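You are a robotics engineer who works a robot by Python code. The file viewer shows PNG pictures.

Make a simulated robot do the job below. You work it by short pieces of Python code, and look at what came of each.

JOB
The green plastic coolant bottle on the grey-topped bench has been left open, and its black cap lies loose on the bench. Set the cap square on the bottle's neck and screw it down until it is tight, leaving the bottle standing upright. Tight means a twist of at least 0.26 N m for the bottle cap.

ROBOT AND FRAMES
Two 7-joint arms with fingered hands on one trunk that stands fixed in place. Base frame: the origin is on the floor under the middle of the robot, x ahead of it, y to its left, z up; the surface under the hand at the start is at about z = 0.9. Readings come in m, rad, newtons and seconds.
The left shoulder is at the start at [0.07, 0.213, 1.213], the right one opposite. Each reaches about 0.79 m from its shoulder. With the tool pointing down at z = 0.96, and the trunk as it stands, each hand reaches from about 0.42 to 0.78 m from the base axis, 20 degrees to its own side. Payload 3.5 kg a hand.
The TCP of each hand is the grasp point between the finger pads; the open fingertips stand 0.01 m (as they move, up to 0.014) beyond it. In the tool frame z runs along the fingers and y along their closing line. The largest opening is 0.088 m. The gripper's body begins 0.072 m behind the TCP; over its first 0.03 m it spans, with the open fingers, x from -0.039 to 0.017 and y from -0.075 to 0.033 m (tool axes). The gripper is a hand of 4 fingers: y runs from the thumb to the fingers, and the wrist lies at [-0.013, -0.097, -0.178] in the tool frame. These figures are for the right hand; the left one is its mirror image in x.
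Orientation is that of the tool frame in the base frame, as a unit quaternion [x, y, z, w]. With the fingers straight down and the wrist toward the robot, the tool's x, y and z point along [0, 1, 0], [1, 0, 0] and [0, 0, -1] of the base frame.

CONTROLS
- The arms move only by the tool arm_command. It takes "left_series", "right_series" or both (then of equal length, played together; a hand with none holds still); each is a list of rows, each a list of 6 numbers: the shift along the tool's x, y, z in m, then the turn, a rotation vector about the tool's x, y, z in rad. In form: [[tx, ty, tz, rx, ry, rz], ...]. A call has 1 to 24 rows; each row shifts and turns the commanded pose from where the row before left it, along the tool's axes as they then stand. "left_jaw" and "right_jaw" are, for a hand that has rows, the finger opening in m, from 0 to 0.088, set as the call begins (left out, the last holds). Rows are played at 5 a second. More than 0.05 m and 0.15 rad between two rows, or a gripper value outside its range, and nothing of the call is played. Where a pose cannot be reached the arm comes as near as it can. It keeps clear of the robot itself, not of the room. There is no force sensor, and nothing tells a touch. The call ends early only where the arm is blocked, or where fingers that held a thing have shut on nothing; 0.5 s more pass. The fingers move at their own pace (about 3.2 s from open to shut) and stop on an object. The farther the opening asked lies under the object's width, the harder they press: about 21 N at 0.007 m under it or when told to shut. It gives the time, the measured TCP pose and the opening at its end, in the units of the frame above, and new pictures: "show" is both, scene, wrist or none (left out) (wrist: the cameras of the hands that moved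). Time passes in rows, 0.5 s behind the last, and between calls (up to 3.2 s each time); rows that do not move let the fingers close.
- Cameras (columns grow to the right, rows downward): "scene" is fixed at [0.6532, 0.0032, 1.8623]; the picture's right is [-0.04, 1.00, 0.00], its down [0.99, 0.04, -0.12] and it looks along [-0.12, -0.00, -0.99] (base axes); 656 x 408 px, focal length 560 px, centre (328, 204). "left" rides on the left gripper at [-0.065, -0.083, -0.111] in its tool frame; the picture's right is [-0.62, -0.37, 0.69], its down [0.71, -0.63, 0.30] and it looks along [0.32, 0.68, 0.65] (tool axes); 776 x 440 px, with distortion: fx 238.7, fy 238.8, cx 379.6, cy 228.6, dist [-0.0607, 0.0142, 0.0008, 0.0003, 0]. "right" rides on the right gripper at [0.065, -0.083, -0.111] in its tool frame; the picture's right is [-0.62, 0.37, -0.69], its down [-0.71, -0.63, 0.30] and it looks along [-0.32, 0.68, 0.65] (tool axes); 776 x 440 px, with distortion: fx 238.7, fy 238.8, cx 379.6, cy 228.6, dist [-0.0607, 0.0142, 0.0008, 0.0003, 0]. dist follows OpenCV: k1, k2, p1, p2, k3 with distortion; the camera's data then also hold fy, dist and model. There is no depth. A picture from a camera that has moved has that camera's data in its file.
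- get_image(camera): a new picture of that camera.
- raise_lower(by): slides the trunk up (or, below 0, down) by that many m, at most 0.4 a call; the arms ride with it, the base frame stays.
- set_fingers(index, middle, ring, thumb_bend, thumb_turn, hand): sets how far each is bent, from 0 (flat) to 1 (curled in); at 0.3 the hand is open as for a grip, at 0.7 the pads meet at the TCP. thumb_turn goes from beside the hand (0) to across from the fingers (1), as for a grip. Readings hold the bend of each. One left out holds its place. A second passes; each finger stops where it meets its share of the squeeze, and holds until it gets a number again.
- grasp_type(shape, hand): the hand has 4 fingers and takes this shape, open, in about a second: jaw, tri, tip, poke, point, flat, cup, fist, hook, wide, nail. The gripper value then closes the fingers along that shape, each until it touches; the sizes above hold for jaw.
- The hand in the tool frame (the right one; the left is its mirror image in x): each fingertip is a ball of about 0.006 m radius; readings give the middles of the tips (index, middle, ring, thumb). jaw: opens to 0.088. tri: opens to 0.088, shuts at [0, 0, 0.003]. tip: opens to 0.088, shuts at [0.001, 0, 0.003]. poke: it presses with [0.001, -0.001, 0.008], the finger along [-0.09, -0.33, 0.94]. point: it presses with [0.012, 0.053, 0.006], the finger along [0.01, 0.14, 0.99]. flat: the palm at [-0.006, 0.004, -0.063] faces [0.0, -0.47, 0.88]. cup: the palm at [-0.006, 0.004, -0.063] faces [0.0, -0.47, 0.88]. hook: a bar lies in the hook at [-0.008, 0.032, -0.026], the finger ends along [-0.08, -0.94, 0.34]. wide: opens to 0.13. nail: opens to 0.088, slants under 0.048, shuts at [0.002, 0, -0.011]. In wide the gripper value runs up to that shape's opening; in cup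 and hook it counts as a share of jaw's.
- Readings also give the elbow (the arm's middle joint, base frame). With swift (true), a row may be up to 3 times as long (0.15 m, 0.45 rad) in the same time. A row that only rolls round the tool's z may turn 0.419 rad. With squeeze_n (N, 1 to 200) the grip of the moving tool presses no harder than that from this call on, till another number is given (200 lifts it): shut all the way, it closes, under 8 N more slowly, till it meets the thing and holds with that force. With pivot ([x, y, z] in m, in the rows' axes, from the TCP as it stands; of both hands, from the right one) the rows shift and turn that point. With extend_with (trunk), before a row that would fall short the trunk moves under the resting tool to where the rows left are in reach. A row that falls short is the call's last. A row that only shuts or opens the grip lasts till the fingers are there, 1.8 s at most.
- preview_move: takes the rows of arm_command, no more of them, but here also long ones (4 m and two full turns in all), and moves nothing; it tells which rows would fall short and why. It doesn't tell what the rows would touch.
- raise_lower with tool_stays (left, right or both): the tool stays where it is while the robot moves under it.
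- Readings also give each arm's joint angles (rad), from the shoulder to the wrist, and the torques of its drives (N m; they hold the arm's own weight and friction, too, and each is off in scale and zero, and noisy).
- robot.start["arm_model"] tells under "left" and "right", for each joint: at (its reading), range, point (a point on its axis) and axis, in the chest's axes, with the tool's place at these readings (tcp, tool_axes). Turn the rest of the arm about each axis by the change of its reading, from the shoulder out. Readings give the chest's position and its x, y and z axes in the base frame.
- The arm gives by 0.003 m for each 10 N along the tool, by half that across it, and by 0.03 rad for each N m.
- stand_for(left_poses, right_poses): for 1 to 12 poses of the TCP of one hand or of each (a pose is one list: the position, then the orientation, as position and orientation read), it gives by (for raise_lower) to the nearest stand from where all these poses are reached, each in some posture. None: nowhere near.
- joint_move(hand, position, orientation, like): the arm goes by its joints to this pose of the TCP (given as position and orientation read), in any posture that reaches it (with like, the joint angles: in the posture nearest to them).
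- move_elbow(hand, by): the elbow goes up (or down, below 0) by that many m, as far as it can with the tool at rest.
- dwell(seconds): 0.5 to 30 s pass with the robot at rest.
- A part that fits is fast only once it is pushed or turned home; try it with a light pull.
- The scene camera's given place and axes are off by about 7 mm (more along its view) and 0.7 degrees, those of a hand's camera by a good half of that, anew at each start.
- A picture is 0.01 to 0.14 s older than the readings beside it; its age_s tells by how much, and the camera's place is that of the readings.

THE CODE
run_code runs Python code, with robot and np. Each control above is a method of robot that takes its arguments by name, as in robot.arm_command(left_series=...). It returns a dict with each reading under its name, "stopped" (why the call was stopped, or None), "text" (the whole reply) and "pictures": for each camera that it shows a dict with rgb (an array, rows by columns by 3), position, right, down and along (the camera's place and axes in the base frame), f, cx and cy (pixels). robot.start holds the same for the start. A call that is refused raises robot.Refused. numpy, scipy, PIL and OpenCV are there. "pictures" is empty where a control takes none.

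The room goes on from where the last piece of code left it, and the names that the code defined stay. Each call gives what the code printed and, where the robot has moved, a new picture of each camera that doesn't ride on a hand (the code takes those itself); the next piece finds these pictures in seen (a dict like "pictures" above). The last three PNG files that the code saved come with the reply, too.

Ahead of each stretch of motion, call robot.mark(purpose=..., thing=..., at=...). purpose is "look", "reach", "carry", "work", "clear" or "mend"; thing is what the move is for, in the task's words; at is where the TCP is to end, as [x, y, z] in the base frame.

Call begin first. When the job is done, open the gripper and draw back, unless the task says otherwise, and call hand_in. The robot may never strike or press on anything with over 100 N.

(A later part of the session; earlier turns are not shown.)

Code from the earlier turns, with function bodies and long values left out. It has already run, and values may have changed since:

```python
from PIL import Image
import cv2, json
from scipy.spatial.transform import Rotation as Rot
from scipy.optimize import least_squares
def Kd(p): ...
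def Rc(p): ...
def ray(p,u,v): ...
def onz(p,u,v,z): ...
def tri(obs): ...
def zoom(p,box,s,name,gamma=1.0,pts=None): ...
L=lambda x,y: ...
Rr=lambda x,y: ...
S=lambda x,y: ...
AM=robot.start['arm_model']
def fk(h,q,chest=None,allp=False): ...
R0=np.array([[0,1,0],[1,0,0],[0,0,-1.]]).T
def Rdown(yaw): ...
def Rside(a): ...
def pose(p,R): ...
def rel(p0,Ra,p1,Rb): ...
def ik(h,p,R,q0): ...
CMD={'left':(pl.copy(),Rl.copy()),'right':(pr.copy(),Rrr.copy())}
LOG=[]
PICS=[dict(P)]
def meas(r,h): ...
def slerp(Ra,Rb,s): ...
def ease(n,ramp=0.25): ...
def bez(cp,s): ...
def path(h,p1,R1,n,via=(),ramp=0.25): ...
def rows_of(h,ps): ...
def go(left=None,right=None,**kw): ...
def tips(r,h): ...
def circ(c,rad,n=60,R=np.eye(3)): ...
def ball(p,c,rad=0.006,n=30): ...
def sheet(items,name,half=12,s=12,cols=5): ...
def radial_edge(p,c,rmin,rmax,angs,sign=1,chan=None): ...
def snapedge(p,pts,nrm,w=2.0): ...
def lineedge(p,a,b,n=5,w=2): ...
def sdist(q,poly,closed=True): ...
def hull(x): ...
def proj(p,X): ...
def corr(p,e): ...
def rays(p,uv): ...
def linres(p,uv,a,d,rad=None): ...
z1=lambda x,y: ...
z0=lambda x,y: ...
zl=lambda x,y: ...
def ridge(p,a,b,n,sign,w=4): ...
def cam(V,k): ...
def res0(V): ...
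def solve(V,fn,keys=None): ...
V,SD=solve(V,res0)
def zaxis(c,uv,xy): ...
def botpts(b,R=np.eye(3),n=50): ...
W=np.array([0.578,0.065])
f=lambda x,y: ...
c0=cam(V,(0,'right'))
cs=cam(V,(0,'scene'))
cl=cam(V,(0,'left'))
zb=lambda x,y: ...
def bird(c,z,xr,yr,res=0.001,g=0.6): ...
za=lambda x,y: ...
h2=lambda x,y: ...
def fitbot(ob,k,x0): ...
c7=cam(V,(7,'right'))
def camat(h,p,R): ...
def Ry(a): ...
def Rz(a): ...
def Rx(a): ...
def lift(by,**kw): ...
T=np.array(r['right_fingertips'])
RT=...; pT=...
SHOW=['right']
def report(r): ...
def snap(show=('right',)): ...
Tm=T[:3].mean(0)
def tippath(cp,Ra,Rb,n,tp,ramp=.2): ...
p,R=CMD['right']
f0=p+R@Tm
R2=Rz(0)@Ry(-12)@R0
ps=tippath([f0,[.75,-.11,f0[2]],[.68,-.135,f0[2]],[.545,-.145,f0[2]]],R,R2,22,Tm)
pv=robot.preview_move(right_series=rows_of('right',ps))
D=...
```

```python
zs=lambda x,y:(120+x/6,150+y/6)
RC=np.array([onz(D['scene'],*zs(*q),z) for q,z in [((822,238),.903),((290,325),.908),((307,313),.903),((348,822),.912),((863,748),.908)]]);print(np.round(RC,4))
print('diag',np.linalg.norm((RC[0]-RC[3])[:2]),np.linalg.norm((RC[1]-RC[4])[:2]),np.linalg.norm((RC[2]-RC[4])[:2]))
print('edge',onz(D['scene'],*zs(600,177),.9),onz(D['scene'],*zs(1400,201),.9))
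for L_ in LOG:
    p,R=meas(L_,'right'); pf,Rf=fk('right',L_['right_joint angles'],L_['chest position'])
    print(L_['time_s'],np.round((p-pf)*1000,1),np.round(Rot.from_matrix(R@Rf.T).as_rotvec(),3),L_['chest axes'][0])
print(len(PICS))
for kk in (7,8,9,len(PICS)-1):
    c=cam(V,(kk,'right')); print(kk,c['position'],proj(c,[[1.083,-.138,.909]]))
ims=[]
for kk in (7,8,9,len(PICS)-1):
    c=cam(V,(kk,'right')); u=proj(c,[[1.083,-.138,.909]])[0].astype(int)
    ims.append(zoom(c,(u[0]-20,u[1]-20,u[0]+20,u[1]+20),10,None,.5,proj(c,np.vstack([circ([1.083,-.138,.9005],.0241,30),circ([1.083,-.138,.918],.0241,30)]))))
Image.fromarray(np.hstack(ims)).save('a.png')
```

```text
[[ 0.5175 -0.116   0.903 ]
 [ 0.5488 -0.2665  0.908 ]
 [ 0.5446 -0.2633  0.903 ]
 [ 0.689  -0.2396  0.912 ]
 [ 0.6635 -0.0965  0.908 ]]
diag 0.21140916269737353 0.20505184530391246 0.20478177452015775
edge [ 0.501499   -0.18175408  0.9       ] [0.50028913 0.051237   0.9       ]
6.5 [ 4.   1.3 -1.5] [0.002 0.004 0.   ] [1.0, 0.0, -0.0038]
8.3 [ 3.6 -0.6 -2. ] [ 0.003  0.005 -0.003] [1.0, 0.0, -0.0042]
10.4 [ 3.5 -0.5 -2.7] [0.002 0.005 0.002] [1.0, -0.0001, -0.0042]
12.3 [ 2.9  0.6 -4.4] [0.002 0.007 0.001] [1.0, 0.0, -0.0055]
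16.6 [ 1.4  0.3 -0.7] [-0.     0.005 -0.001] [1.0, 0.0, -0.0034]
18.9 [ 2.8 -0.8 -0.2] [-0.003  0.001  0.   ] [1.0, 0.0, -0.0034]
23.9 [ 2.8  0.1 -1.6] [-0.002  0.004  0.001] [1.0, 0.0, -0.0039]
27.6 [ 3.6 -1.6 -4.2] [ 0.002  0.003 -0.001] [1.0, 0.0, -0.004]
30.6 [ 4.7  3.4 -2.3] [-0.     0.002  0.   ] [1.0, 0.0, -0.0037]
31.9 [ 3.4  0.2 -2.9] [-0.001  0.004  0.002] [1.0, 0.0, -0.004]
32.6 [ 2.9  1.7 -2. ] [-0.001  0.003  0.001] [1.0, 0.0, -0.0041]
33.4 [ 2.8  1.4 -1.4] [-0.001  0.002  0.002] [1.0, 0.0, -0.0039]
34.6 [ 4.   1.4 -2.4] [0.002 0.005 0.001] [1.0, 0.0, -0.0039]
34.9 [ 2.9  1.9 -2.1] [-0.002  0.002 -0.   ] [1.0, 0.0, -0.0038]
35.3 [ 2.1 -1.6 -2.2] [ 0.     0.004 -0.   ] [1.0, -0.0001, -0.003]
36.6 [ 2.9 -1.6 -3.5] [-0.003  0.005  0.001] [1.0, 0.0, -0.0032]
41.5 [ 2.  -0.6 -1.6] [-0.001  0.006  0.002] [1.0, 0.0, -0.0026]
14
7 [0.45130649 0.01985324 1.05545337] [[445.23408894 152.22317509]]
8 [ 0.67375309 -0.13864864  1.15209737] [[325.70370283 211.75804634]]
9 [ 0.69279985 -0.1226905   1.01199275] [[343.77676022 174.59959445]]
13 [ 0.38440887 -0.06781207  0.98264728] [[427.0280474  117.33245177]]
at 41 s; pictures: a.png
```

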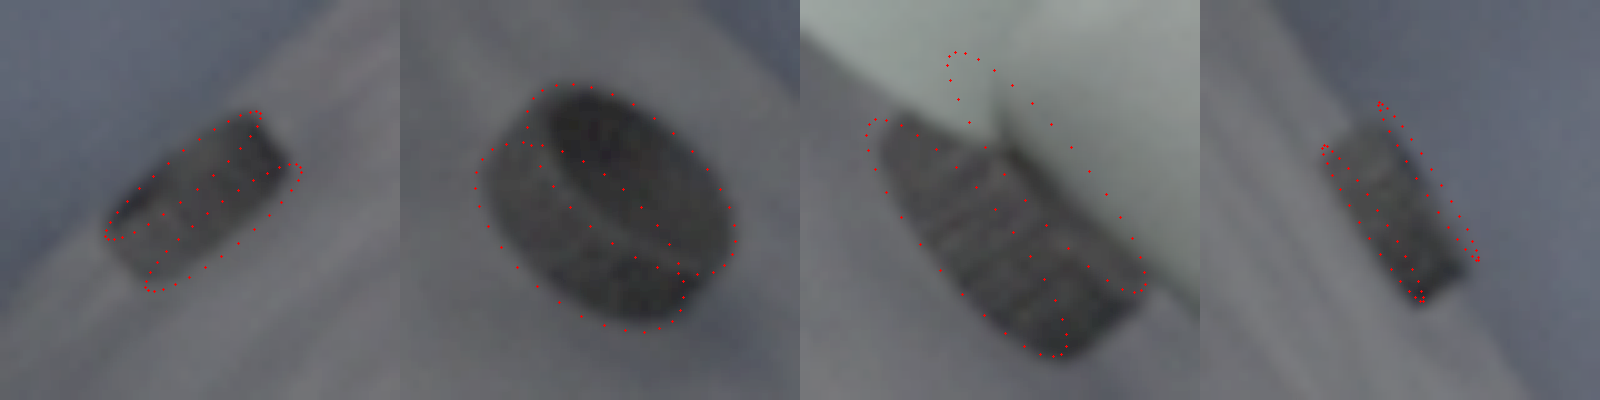

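```python
RU0=np.array([[0,-1,0],[0,0,-1],[1,0,0.]]).T
def Rup(pitch,yaw=0): return Rz(yaw)@Ry(-pitch)@RU0
def ik(h,p,R,q0,chest):
    rg=np.array(AM[h]['range'])
    def f(q):
        a,b=fk(h,q,chest); return np.r_[(a+[.003,0,-.002]-p)*10,Rot.from_matrix(b.T@R).as_rotvec(),0.002*(q-q0)]
    s=least_squares(f,np.clip(q0,rg[:,0]+.01,rg[:,1]-.01),bounds=(rg[:,0],rg[:,1])); return np.round(s.x,2),round(np.linalg.norm(s.fun[:6]),4)
for cz in (1.02,1.1,1.2):
    for yaw in (-35,-15,0,15):
        print(cz,yaw,ik('right',[.45,-.12,.905],Rup(30,yaw),np.array([.3,.3,.5,1.8,0,0,1.5]),[.003,0,cz]))
for cz in (0.98,1.0,1.02):
    for x in (.855,.86,.865):
        print(cz,x,ik('right',[x,-.155,.95],Rup(22,4),np.array([1.5,0,.7,.3,0,0,1.5]),[.003,0,cz]))
```

```text
1.02 -35 (array([ 0.06, -0.4 ,  2.25,  2.08, -1.47, -0.04, -0.87]), np.float64(0.0347))
1.02 -15 (array([ 0.03, -0.18,  2.19,  2.36, -1.4 ,  0.31, -0.96]), np.float64(0.0))
1.02 0 (array([-0.16, -0.1 ,  2.39,  2.51, -0.97,  0.6 , -0.83]), np.float64(0.0066))
1.02 15 (array([-0.15,  0.37,  2.57,  2.51, -0.48,  0.67, -0.07]), np.float64(0.1038))
1.1 -35 (array([1.38, 0.49, 1.1 , 2.27, 0.  , 2.01, 2.15]), np.float64(0.4047))
1.1 -15 (array([ 0.04,  0.08,  2.07,  2.15, -1.47,  0.29, -0.53]), np.float64(0.0))
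1.1 0 (array([ 0.22,  0.43,  1.84,  2.29, -1.47,  0.5 , -0.3 ]), np.float64(0.0))
1.1 15 (array([ 0.54,  0.8 ,  1.49,  2.36, -1.31,  0.58,  0.16]), np.float64(0.0))
1.2 -35 (array([1.2 , 0.31, 0.98, 1.92, 0.  , 2.01, 2.34]), np.float64(0.2918))
1.2 -15 (array([ 0.07,  0.19,  1.95,  1.78, -1.47,  0.26, -0.05]), np.float64(0.0))
1.2 0 (array([ 0.29,  0.49,  1.61,  1.91, -1.47,  0.42,  0.17]), np.float64(0.0))
1.2 15 (array([ 0.52,  0.73,  1.33,  1.99, -1.3 ,  0.41,  0.46]), np.float64(0.0))
0.98 0.855 (array([1.69, 0.11, 1.18, 0.48, 0.28, 0.16, 2.03]), np.float64(0.0))
0.98 0.86 (array([1.66, 0.04, 1.18, 0.32, 0.28, 0.08, 2.01]), np.float64(0.0))
0.98 0.865 (array([ 1.66, -0.09,  0.15,  0.2 ,  0.06, -0.15,  3.  ]), np.float64(0.0146))
1.0 0.855 (array([1.65, 0.11, 1.17, 0.49, 0.25, 0.18, 2.02]), np.float64(0.0))
1.0 0.86 (array([1.62, 0.04, 1.17, 0.33, 0.24, 0.1 , 2.  ]), np.float64(0.0))
1.0 0.865 (array([ 1.63, -0.09,  0.15,  0.2 ,  0.06, -0.11,  3.  ]), np.float64(0.0194))
1.02 0.855 (array([1.61, 0.11, 1.17, 0.47, 0.21, 0.18, 2.01]), np.float64(0.0))
1.02 0.86 (array([1.57, 0.02, 1.17, 0.28, 0.21, 0.09, 2.  ]), np.float64(0.0))
1.02 0.865 (array([ 1.59, -0.08,  0.15,  0.2 ,  0.05, -0.08,  3.  ]), np.float64(0.0307))
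at 41 s; pictures: none, as the robot has not moved
```

```python
p,R=CMD['right']; f0=p+R@Tm
f1=np.array([.635,-.19,.9285])
ps=tippath([f0,f0+[0,0,.035],f1+[0,0,.02],f1],R,R2,6,Tm)
robot.mark(purpose='mend',thing='red rag, to fetch the black cap',at=ps[-1][0].tolist())
r=go(right=ps); t0=np.array(r['right_joint torques'])
for z in (.921,.9165,.9125,.9095):
    r=go(right=[(np.array([.635,-.19,z])-R2@Tm,R2)]); print(z,tips(r,'right')[:3,2]-.006)
    if np.linalg.norm((np.array(r['right_joint torques'])-t0)[4:6])>.55: break
D=snap(); zoom(D['right'],(330,150,530,350),5,'a.png',.7)
```

```text
t 43.8 stopped None chest [0.0044, 0.0007, 1.0224]
right [ 0.5791 -0.1822  0.9149] err mm [-1.1 -1.2 -1.6] rot [-0.0014 -0.0073 -0.0001] w 0.1297 bend [0.25, 0.25, 0.25, 0.07, 0.01]
   tips [[0.0056, 0.0551, -0.001], [-0.0085, 0.058, 0.0014], [-0.0229, 0.057, -0.0023], [0.091, -0.0357, -0.0737]]
   q [2.417, 0.569, 0.766, 1.918, 0.792, 0.265, -0.325] tau [11.06, -1.7, 5.07, -3.4, -0.35, 0.54, -0.02]
t 44.5 stopped None chest [0.0046, 0.0006, 1.0224]
right [ 0.5796 -0.1818  0.9087] err mm [-0.6 -0.8 -0.3] rot [ 0.     -0.0031  0.    ] w 0.1297 bend [0.25, 0.25, 0.25, 0.07, 0.01]
   tips [[0.0056, 0.0551, -0.001], [-0.0085, 0.058, 0.0014], [-0.0229, 0.057, -0.0023], [0.091, -0.0357, -0.0737]]
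   q [2.402, 0.567, 0.761, 1.922, 0.782, 0.281, -0.323] tau [11.15, -1.56, 4.92, -3.04, -0.37, 0.67, 0.03]
0.921 [0.91530194 0.91356777 0.91697353]
t 45.1 stopped None chest [0.0046, 0.0006, 1.0224]
right [ 0.5819 -0.1822  0.9051] err mm [ 1.7 -1.2  0.6] rot [-0.0014 -0.0045 -0.0001] w 0.1297 bend [0.25, 0.25, 0.25, 0.07, 0.01]
   tips [[0.0056, 0.0551, -0.001], [-0.0085, 0.058, 0.0014], [-0.0229, 0.057, -0.0023], [0.091, -0.0357, -0.0737]]
   q [2.393, 0.565, 0.756, 1.923, 0.775, 0.295, -0.323] tau [11.36, -1.42, 5.14, -3.12, -0.37, 0.62, 0.05]
0.9165 [0.9117695  0.91005986 0.91348338]
t 45.7 stopped None chest [0.0045, 0.0006, 1.0224]
right [ 0.5794 -0.1821  0.9003] err mm [-0.8 -1.1 -0.2] rot [-0.0028 -0.0031 -0.0003] w 0.1297 bend [0.25, 0.25, 0.25, 0.07, 0.01]
   tips [[0.0056, 0.0551, -0.001], [-0.0085, 0.058, 0.0014], [-0.0229, 0.057, -0.0023], [0.091, -0.0357, -0.0737]]
   q [2.386, 0.565, 0.754, 1.927, 0.771, 0.302, -0.321] tau [11.42, -1.66, 5.1, -3.35, -0.34, 0.62, 0.0]
0.9125 [0.90688616 0.90519166 0.90863791]
t 46.2 stopped None chest [0.0039, 0.0007, 1.0225]
right [ 0.5793 -0.1821  0.8967] err mm [-0.9 -1.1 -0.8] rot [ 0.     -0.0088  0.    ] w 0.1297 bend [0.25, 0.24, 0.25, 0.07, 0.01]
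   tips [[0.0056, 0.0551, -0.001], [-0.0106, 0.0582, 0.0025], [-0.0229, 0.057, -0.0023], [0.091, -0.0357, -0.0737]]
   q [2.381, 0.564, 0.75, 1.93, 0.766, 0.316, -0.319] tau [10.18, -1.59, 4.21, -2.42, -0.22, 0.29, 0.08]
0.9095 [0.90360347 0.90085749 0.90528393]
at 46 s; pictures: scene, right.png, a.png
```

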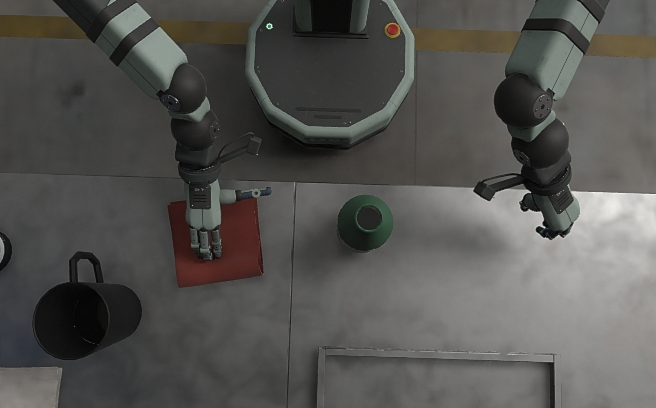

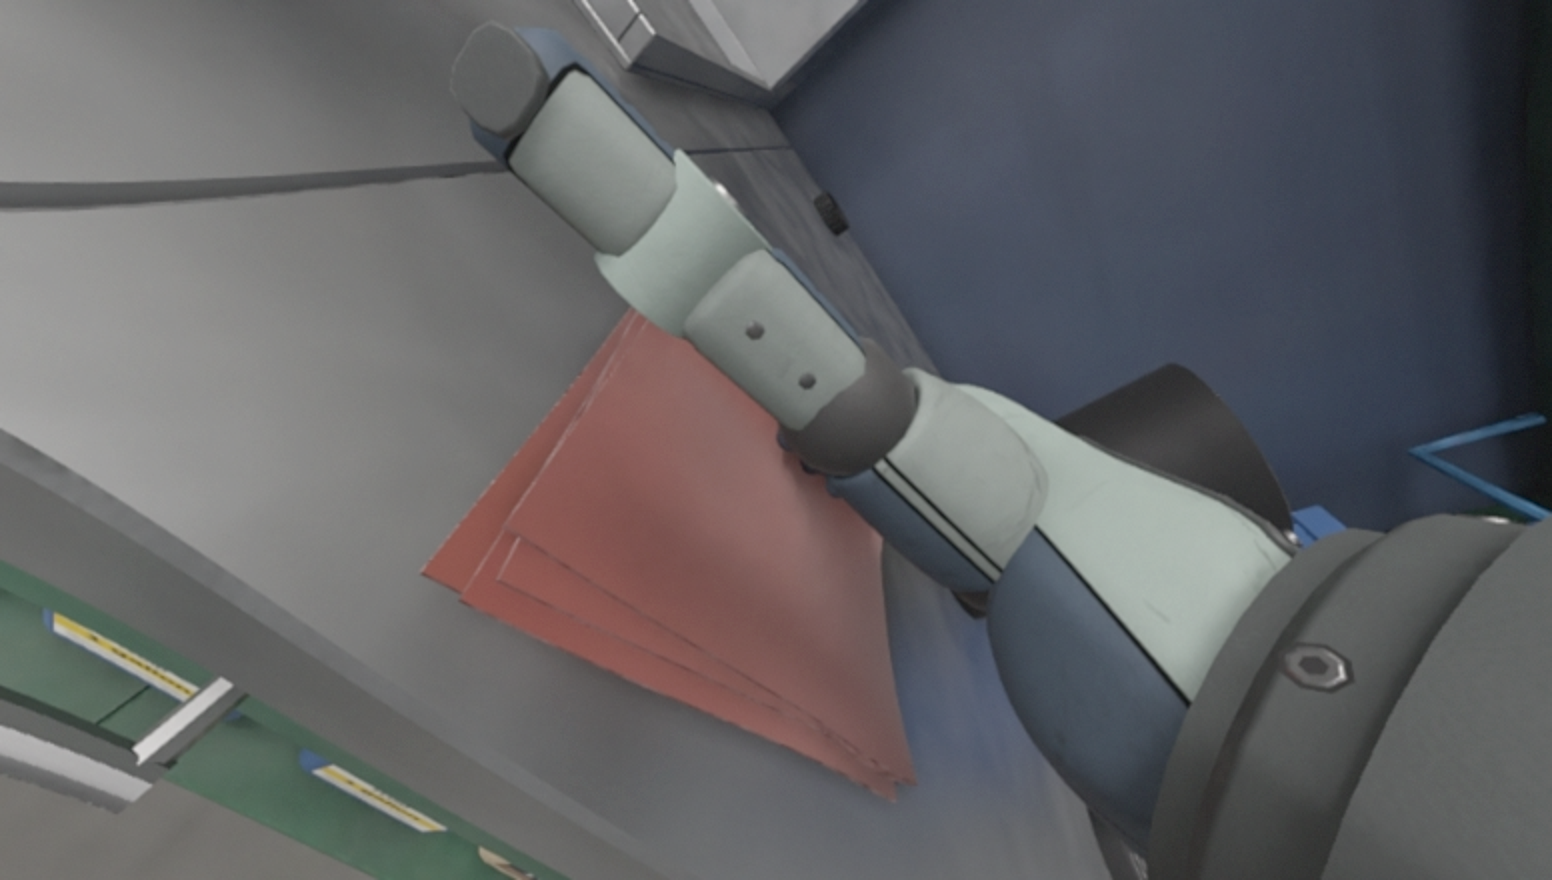

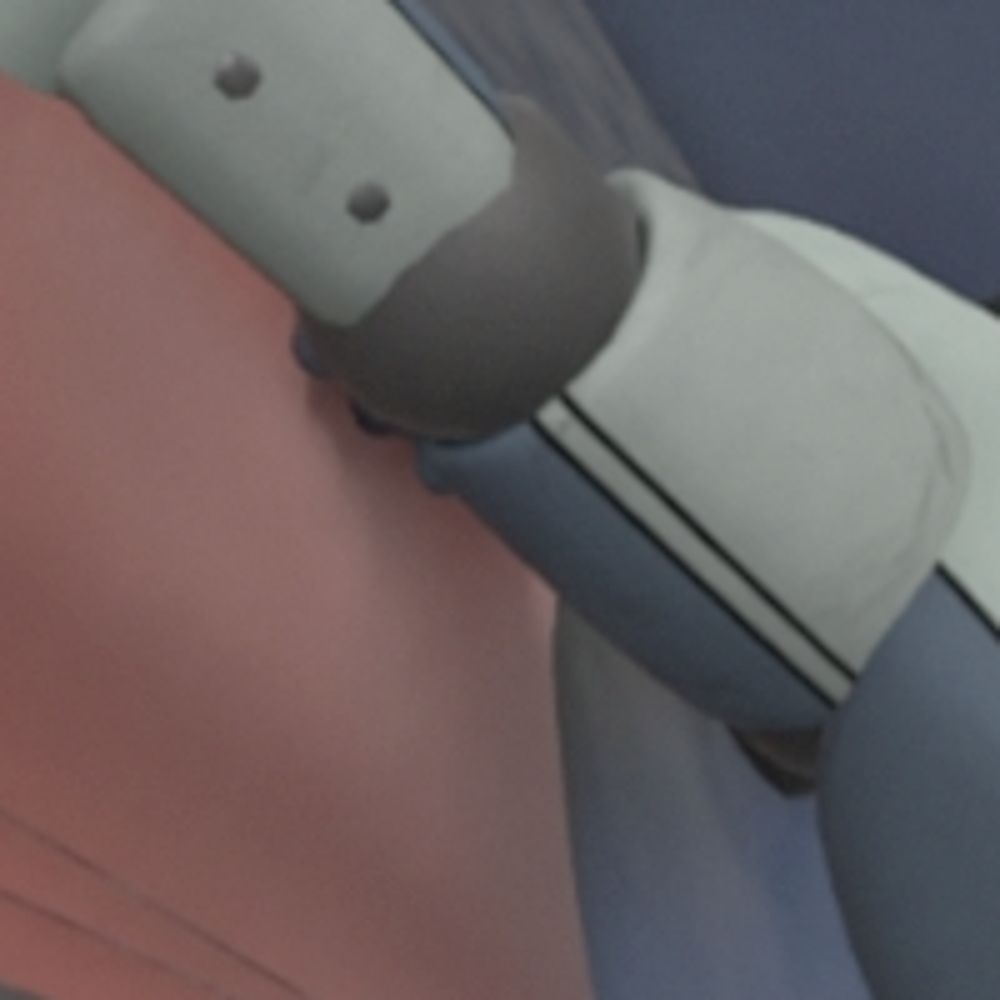

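```python
a=zoom(PICS[13]['scene'],(160,180,275,295),7,None,.6);b=zoom(PICS[14]['scene'],(160,180,275,295),7,None,.6)
Image.fromarray(np.hstack([a,b])).save('a.png')
zoom(PICS[14]['right'],(200,140,470,410),5,'b.png',.7)
ims=[zoom(PICS[kk]['right'],(350,185,490,355),4,None,.7) for kk in (10,11,12)]
Image.fromarray(np.hstack(ims)).save('c.png')
```

```text
at 46 s; pictures: a.png, b.png, c.png
```

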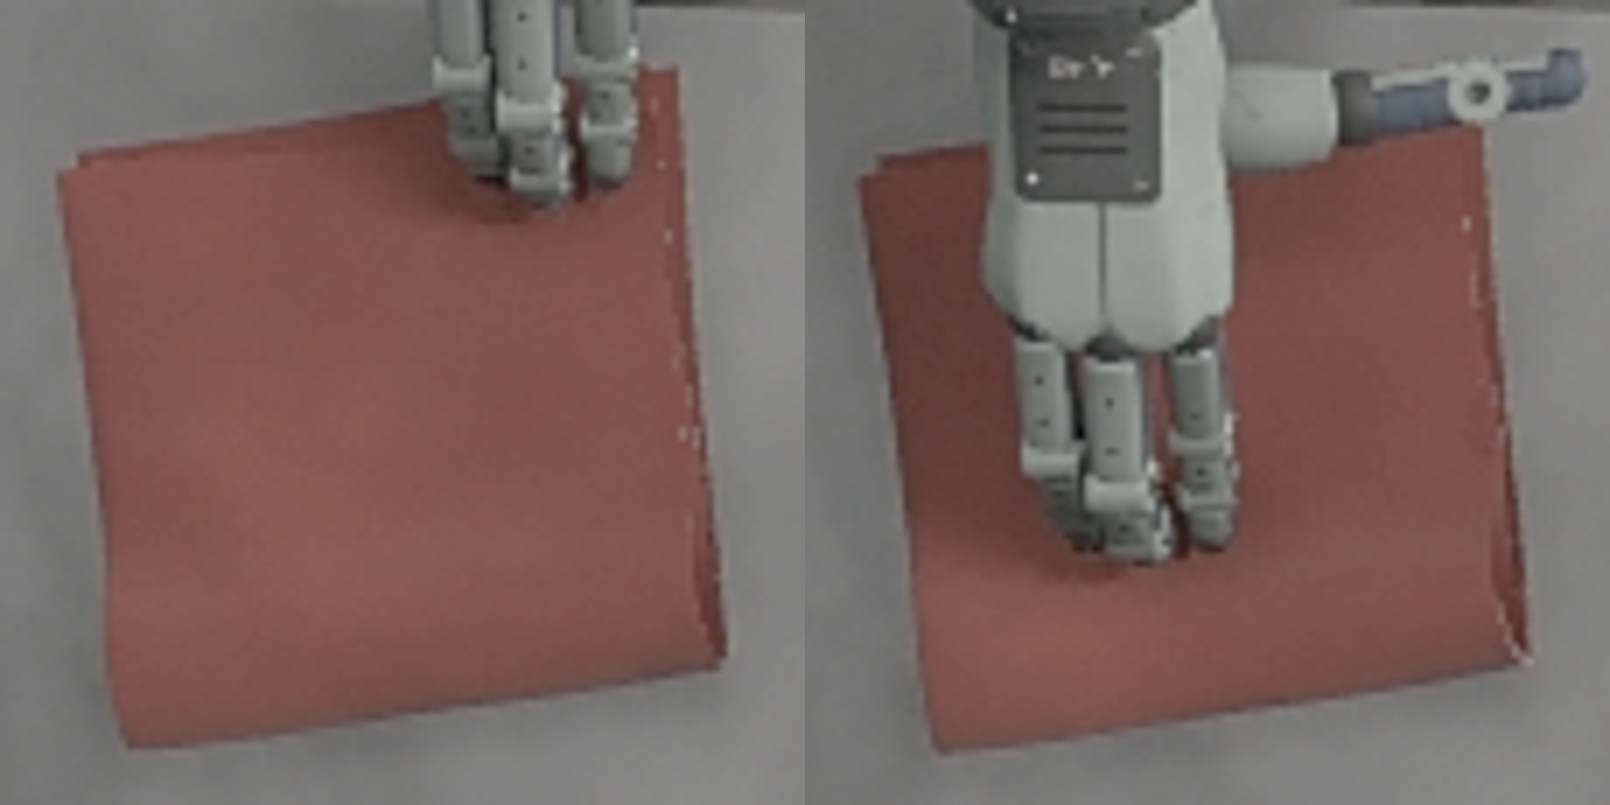

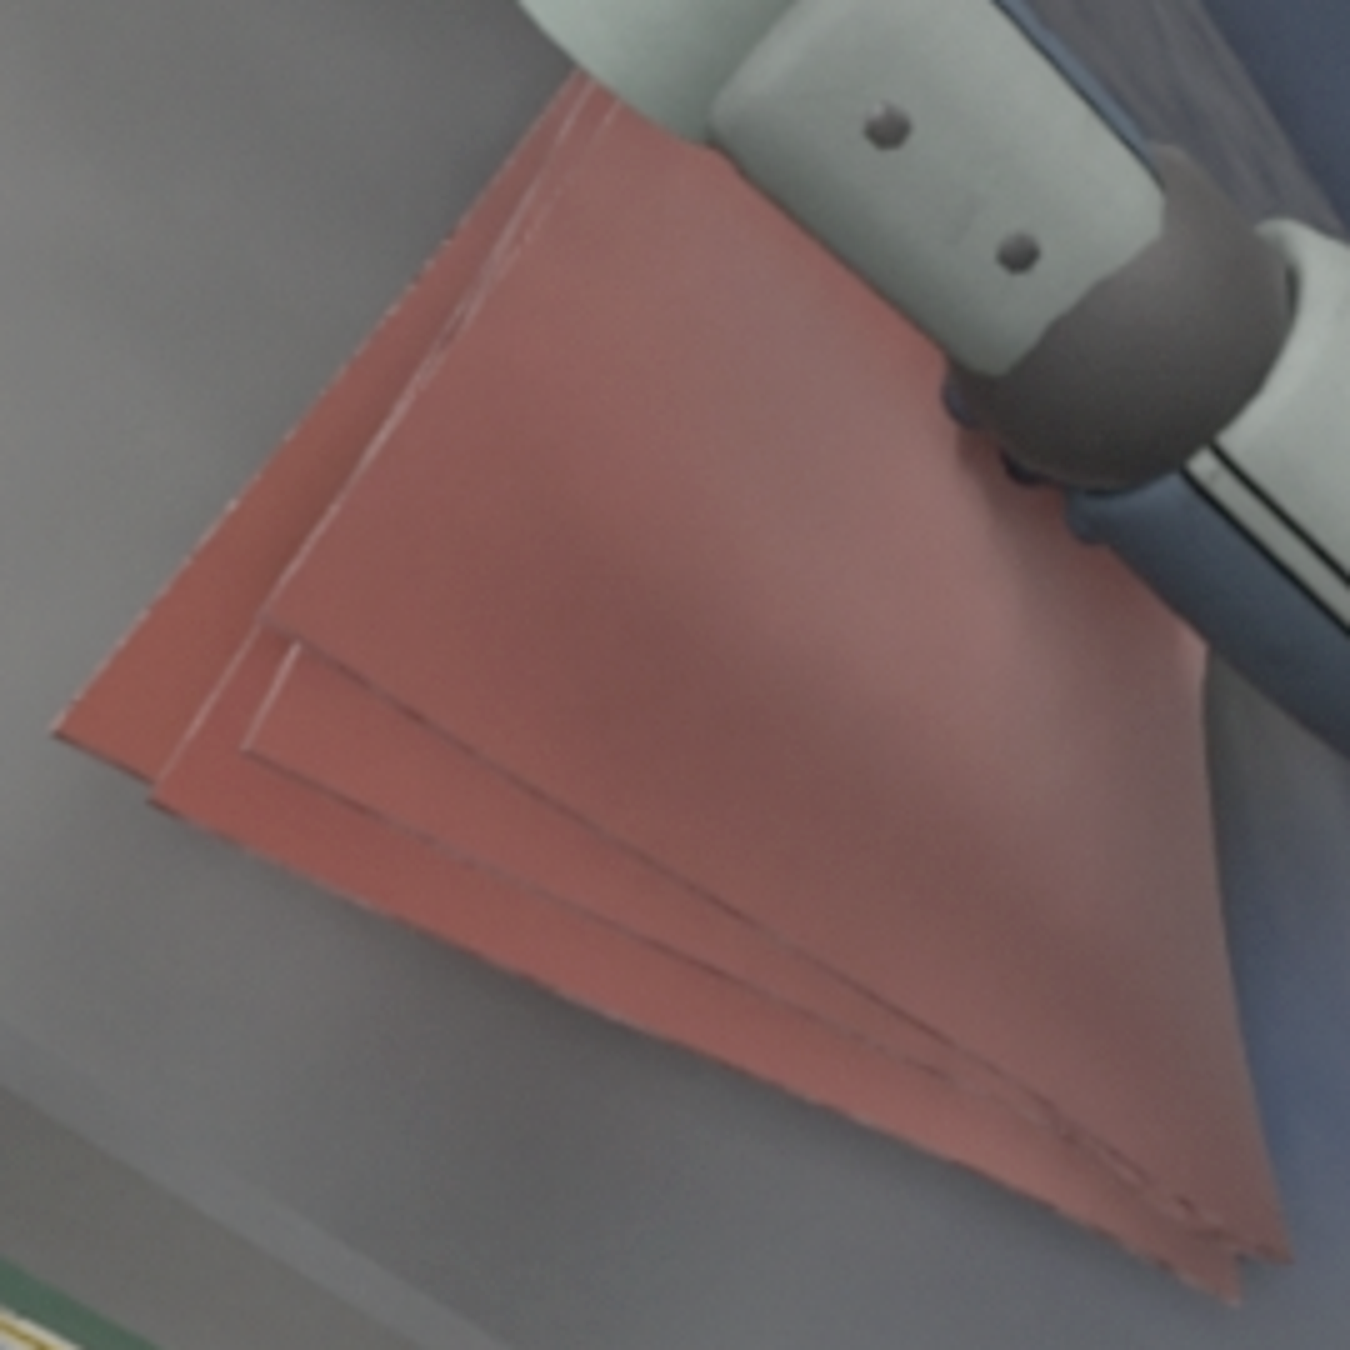

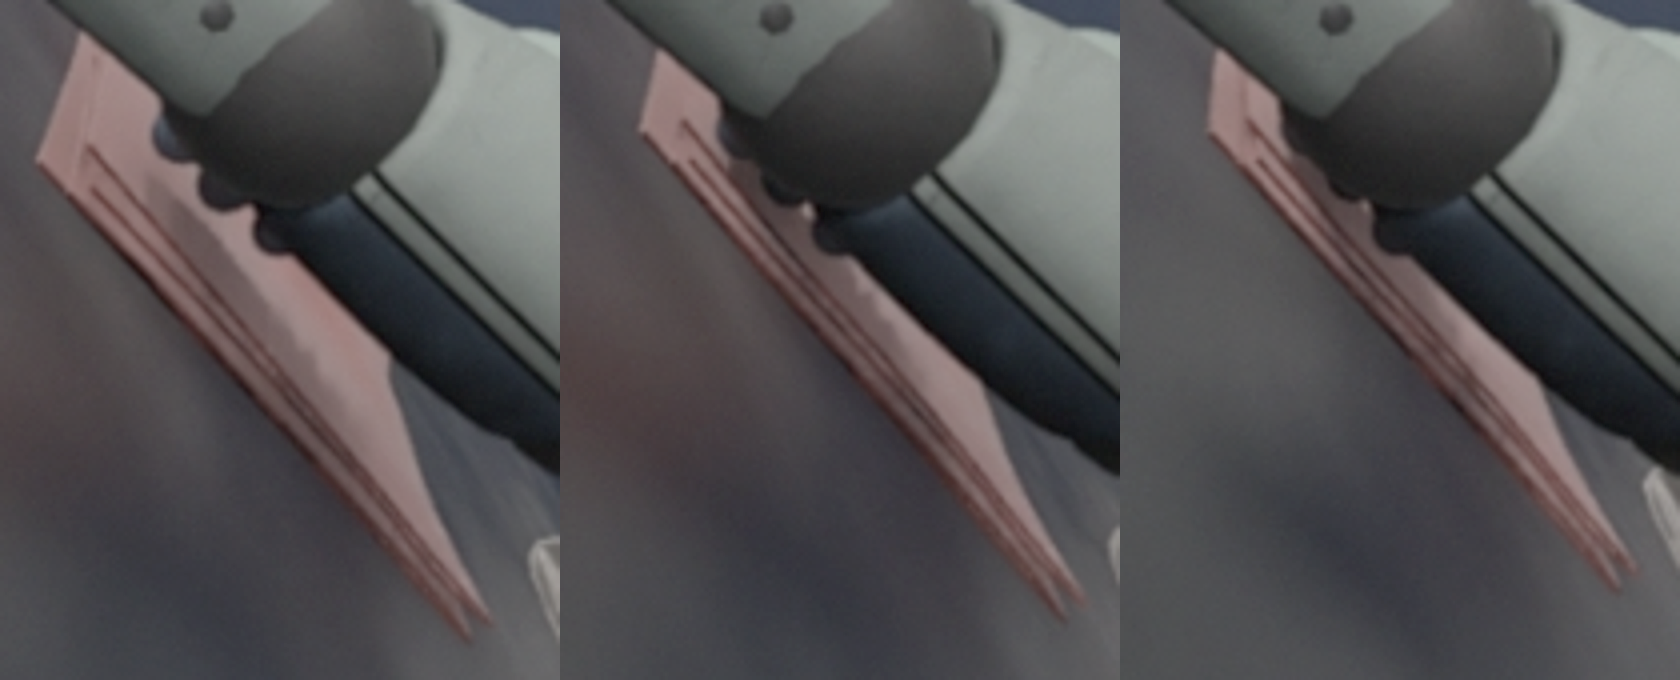

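```python
# shelf front lower edge: line along y
obsS=[(c7,[h2(300,0),h2(160,195),h2(0,408)]),(c0,[(652,0),(690,150),(702,255)]),(cl,[(75,0),(45,225)])]
s=least_squares(lambda x:np.concatenate([linres(c,q,[x[0],0,x[1]],[0,1,0]) for c,q in obsS]),[.9,1.45],loss='soft_l1');print('shelf',s.x,np.round(s.fun,1))
import os,time; print(os.cpu_count())
def simchain(Wp,Lc=0.40,kd=1.5,lin=0.3,tau=0.075,tri_=True,N=12,dt=0.005,extra=1.0,keep=False):
    # Wp: (B,rows+1,2)
    Bn,nr=Wp.shape[0],Wp.shape[1]-1; l=Lc/N; s=np.arange(N+1)/N
    m=(np.minimum(s+.05,1.04-s)+.08) if tri_ else np.ones(N+1); w=1/m; w[0]=0
    X=np.repeat(Wp[:,:1],N+1,1).copy(); X[:,:,1]-=s*Lc; Vv=np.zeros_like(X); f1=Wp[:,0].copy();f2=f1.copy(); hit=np.zeros(Bn); H=[]
    for it in range(int((nr*.2+extra)/dt)):
        t=min(it*dt/.2,nr-1e-6);i=int(t);u=Wp[:,i]+(t-i)*(Wp[:,i+1]-Wp[:,i])
        f1+=(u-f1)*dt/tau;f2+=(f1-f2)*dt/tau
        Tn=np.gradient(X,axis=1);Tn/=np.linalg.norm(Tn,axis=2,keepdims=True)+1e-9;Nn=Tn[...,::-1]*[1,-1];vn=(Vv*Nn).sum(2,keepdims=True)
        Vv+=dt*(-kd*np.abs(vn)*vn*Nn-lin*Vv);Vv[...,1]-=9.81*dt
        Y=X+dt*Vv;Y[:,0]=f2
        fl=np.where((X[...,0]>1.059)&(X[...,0]<1.107),.918,.9)
        for _ in range(2):
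            d=Y[:,1:]-Y[:,:-1];n=np.linalg.norm(d,axis=2);d/=n[...,None];Cc=n-l
            off=-w[1:-1]*(d[:,1:]*d[:,:-1]).sum(2);dg=np.repeat((w[:-1]+w[1:])[None]*1.002,Bn,0)
            for j in range(1,N): q=off[:,j-1]/dg[:,j-1];dg[:,j]-=q*off[:,j-1];Cc[:,j]-=q*Cc[:,j-1]
            Cc[:,-1]/=dg[:,-1]
            for j in range(N-2,-1,-1): Cc[:,j]=(Cc[:,j]-off[:,j]*Cc[:,j+1])/dg[:,j]
            Y[:,:-1]+=w[:-1,None]*Cc[...,None]*d;Y[:,1:]-=w[1:,None]*Cc[...,None]*d
            pen=np.maximum(0,fl-Y[...,1])*(Y[...,0]>.5);Y[...,1]+=pen;dx=Y[...,0]-X[...,0];Y[...,0]-=np.clip(dx,-.6*pen,.6*pen)
            Y[...,0]=np.minimum(Y[...,0],1.188)
        Vv=(Y-X)/dt;X=Y
        hit+=dt*((X[...,0]>1.03)&(X[...,0]<1.11)&(X[...,1]<.935)*1).astype(float).__mul__(np.maximum(Vv[...,0],0)).max(1)
        if keep and it%10==0:H.append(X.copy())
    return X,m/m.sum(),hit,H
ZS=1.2
def mkW(U,z0):
    # U: (B,1+2*rows)
    Bn=len(U);p=np.c_[np.clip(.7+.1*U[:,0],.5,.8),np.full(Bn,z0)];out=[p]
    for d in U[:,1:].reshape(Bn,-1,2).transpose(1,0,2):
        d=.147*d/np.maximum(1,np.linalg.norm(d,axis=1,keepdims=True));p=p+d
        p[:,1]=np.clip(p[:,1],.97,1.42);p[:,0]=np.maximum(p[:,0],.45)
        v=p-[.073,ZS];p=[.073,ZS]+v*np.minimum(1,.775/np.linalg.norm(v,axis=1,keepdims=True));out.append(p)
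    return np.stack(out,1)
def optim(nr,z0,iters=25,**kw):
    mu=np.zeros(1+2*nr);mu[0]=1
    seq=([[1,0]]*3+[[-1,0]]*2)*3+[[1,0],[1,0],[.7,-.7],[0,-1],[0,-1]];mu[1:]=np.ravel(seq[-nr:]);sd=np.full(len(mu),.6)
    for i in range(iters):
        U=mu+sd*np.random.randn(200,len(mu));U[0]=mu;Wp=mkW(U,z0);X,m,hit,_=simchain(Wp,**kw)
        sc=(X[...,0]*m).sum(1)-.3*hit;e=np.argsort(-sc)[:25];mu=U[e].mean(0);sd=.7*U[e].std(0)+.3*sd+.01
    Wp=mkW(mu[None],z0);X,m,hit,_=simchain(Wp,**kw);return Wp[0],X[0],hit
t_=time.time()
for kw,z0 in [(dict(kd=0.3),1.33),(dict(kd=1.5),1.33),(dict(kd=1.0,Lc=.32,tri_=False),1.25)]:
    Wp,X,hit=optim(8,z0,iters=15,**kw);print(kw,np.round(Wp,2).tolist(),np.round(X[:,0],2),hit,time.time()-t_)
```

```text
shelf [0.98098932 1.501581  ] [ 0.4 -0.  -0.5  0.9 -1.9  1.4 -1.8  0.6]
2
{'kd': 0.3} [[0.8, 1.33], [0.75, 1.42], [0.6, 1.39], [0.46, 1.4], [0.6, 1.42], [0.72, 1.33], [0.82, 1.42], [0.82, 1.42], [0.84, 1.3]] [0.84 0.86 0.87 0.89 0.91 0.93 0.95 0.98 1.   1.03 1.06 1.08 1.11] [0.] 7.36605978012085
{'kd': 1.5} [[0.71, 1.33], [0.76, 1.42], [0.61, 1.42], [0.47, 1.42], [0.6, 1.42], [0.73, 1.34], [0.84, 1.32], [0.85, 1.18], [0.83, 1.04]] [0.83 0.83 0.84 0.84 0.85 0.88 0.92 0.95 0.98 1.02 0.98 0.95 0.92] [0.] 15.550859928131104
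{'kd': 1.0, 'Lc': 0.32, 'tri_': False} [[0.78, 1.25], [0.85, 1.25], [0.7, 1.26], [0.55, 1.24], [0.7, 1.24], [0.84, 1.21], [0.85, 1.23], [0.84, 1.09], [0.82, 0.98]] [0.82 0.82 0.82 0.82 0.85 0.88 0.9  0.93 0.96 0.98 1.01 1.04 1.01] [0.09354002] 23.873721599578857
at 46 s; pictures: none, as the robot has not moved
```

```python
import shutil; print(shutil.which('gcc'),shutil.which('cc'))
def mkW(U,z0):
    Bn=len(U);p=np.c_[np.clip(.7+.1*U[:,0],.45,.8),np.full(Bn,z0)];out=[p]
    ds=list(U[:,1:].reshape(Bn,-1,2).transpose(1,0,2))+[np.tile([.2,-1.],(Bn,1))]*3
    for d in ds:
        d=.147*d/np.maximum(1,np.linalg.norm(d,axis=1,keepdims=True));p=p+d
        p[:,1]=np.clip(p[:,1],.95,1.45);p[:,0]=np.maximum(p[:,0],.42)
        p[:,0]=np.minimum(p[:,0],.073+np.sqrt(.78**2-(p[:,1]-ZS)**2));out.append(p)
    return np.stack(out,1)
def optim(seq,x0,z0,iters=25,**kw):
    mu=np.r_[(x0-.7)/.1,np.ravel(seq)].astype(float);sd=np.full(len(mu),.4)
    for i in range(iters):
        U=mu+sd*np.random.randn(200,len(mu));U[0]=mu;Wp=mkW(U,z0);X,m,hit,_=simchain(Wp,extra=.4,**kw)
        sc=(X[...,0]*m).sum(1)-.2*hit;e=np.argsort(-sc)[:20];bst=U[e[0]].copy();mu=U[e].mean(0);sd=.6*U[e].std(0)+.4*sd+.01
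    Wp=mkW(bst[None],z0);X,m,hit,H=simchain(Wp,keep=True,extra=.4,**kw);return Wp[0],X[0],hit,H
ZS=1.17
seq=[[1,0]]*2+[[-1,0]]*3+[[1,0]]*2+[[.7,-.5]]+[[0,-1]]
t_=time.time(); ims=[]
for kw,z0 in [(dict(kd=0.3),1.36),(dict(kd=1.0),1.36),(dict(kd=2.0),1.36)]:
    Wp,X,hit,H=optim(seq,.55,z0,iters=22,**kw);print(kw,np.round(Wp,2).tolist(),np.round(X[:,0],2),hit,time.time()-t_)
    im=np.full((420,720,3),255,np.uint8)
    for j,h_ in enumerate(H): cv2.polylines(im,[np.c_[h_[0,:,0]*600,(1.55-h_[0,:,1])*600].astype(np.int32)],False,(int(255*j/len(H)),0,255-int(255*j/len(H))),1)
    ims.append(im)
Image.fromarray(np.vstack(ims)).save('a.png')
```

```text
None None
{'kd': 0.3} [[0.49, 1.36], [0.56, 1.45], [0.69, 1.45], [0.54, 1.43], [0.42, 1.41], [0.42, 1.35], [0.56, 1.33], [0.71, 1.29], [0.85, 1.25], [0.85, 1.1], [0.82, 0.96], [0.82, 0.95], [0.82, 0.95]] [0.82 0.81 0.84 0.87 0.91 0.94 0.97 1.01 1.04 1.07 1.1  1.13 1.16] [0.06896773] 13.054793119430542
{'kd': 1.0} [[0.62, 1.36], [0.77, 1.34], [0.84, 1.31], [0.7, 1.28], [0.55, 1.27], [0.49, 1.4], [0.63, 1.37], [0.74, 1.27], [0.85, 1.27], [0.85, 1.12], [0.83, 0.98], [0.82, 0.95], [0.82, 0.95]] [0.82 0.81 0.83 0.87 0.9  0.93 0.97 1.   1.03 1.06 1.1  1.12 1.1 ] [0.05068283] 26.111477851867676
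{'kd': 2.0} [[0.57, 1.36], [0.71, 1.32], [0.84, 1.24], [0.74, 1.36], [0.66, 1.23], [0.51, 1.23], [0.66, 1.25], [0.79, 1.18], [0.85, 1.28], [0.85, 1.14], [0.83, 0.99], [0.82, 0.95], [0.82, 0.95]] [0.82 0.84 0.82 0.85 0.89 0.92 0.95 0.99 1.02 1.05 1.08 1.05 1.02] [0.06037992] 39.29218649864197
at 46 s; pictures: a.png
```

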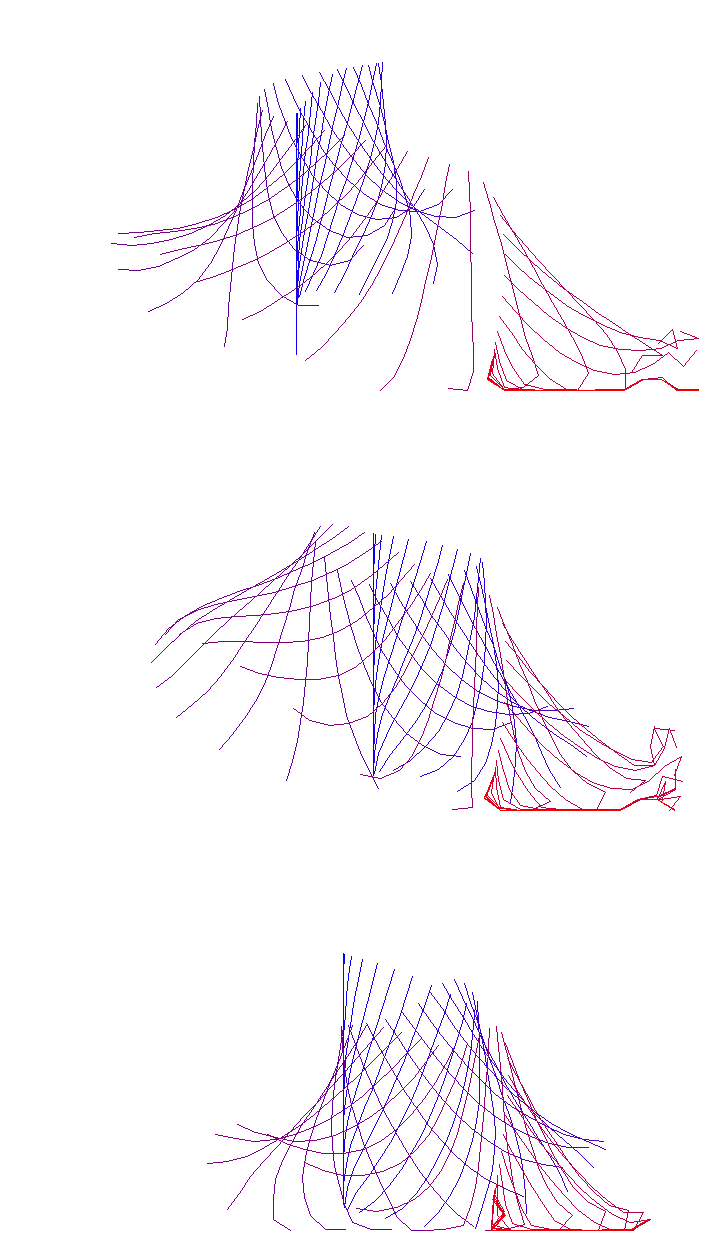

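```python
l9=cam(V,(9,'left'))
zoom(l9,(250,15,355,130),11,'a.png',.9)
zoom(cl,(275,330,375,425),12,'b.png',.9)
a=zoom(cs,(60,240,115,295),14,None,.45);b=zoom(c0,(335,245,390,300),14,None,.45)
Image.fromarray(np.hstack([a,b])).save('c.png')
```

```text
at 46 s; pictures: a.png, b.png, c.png
```

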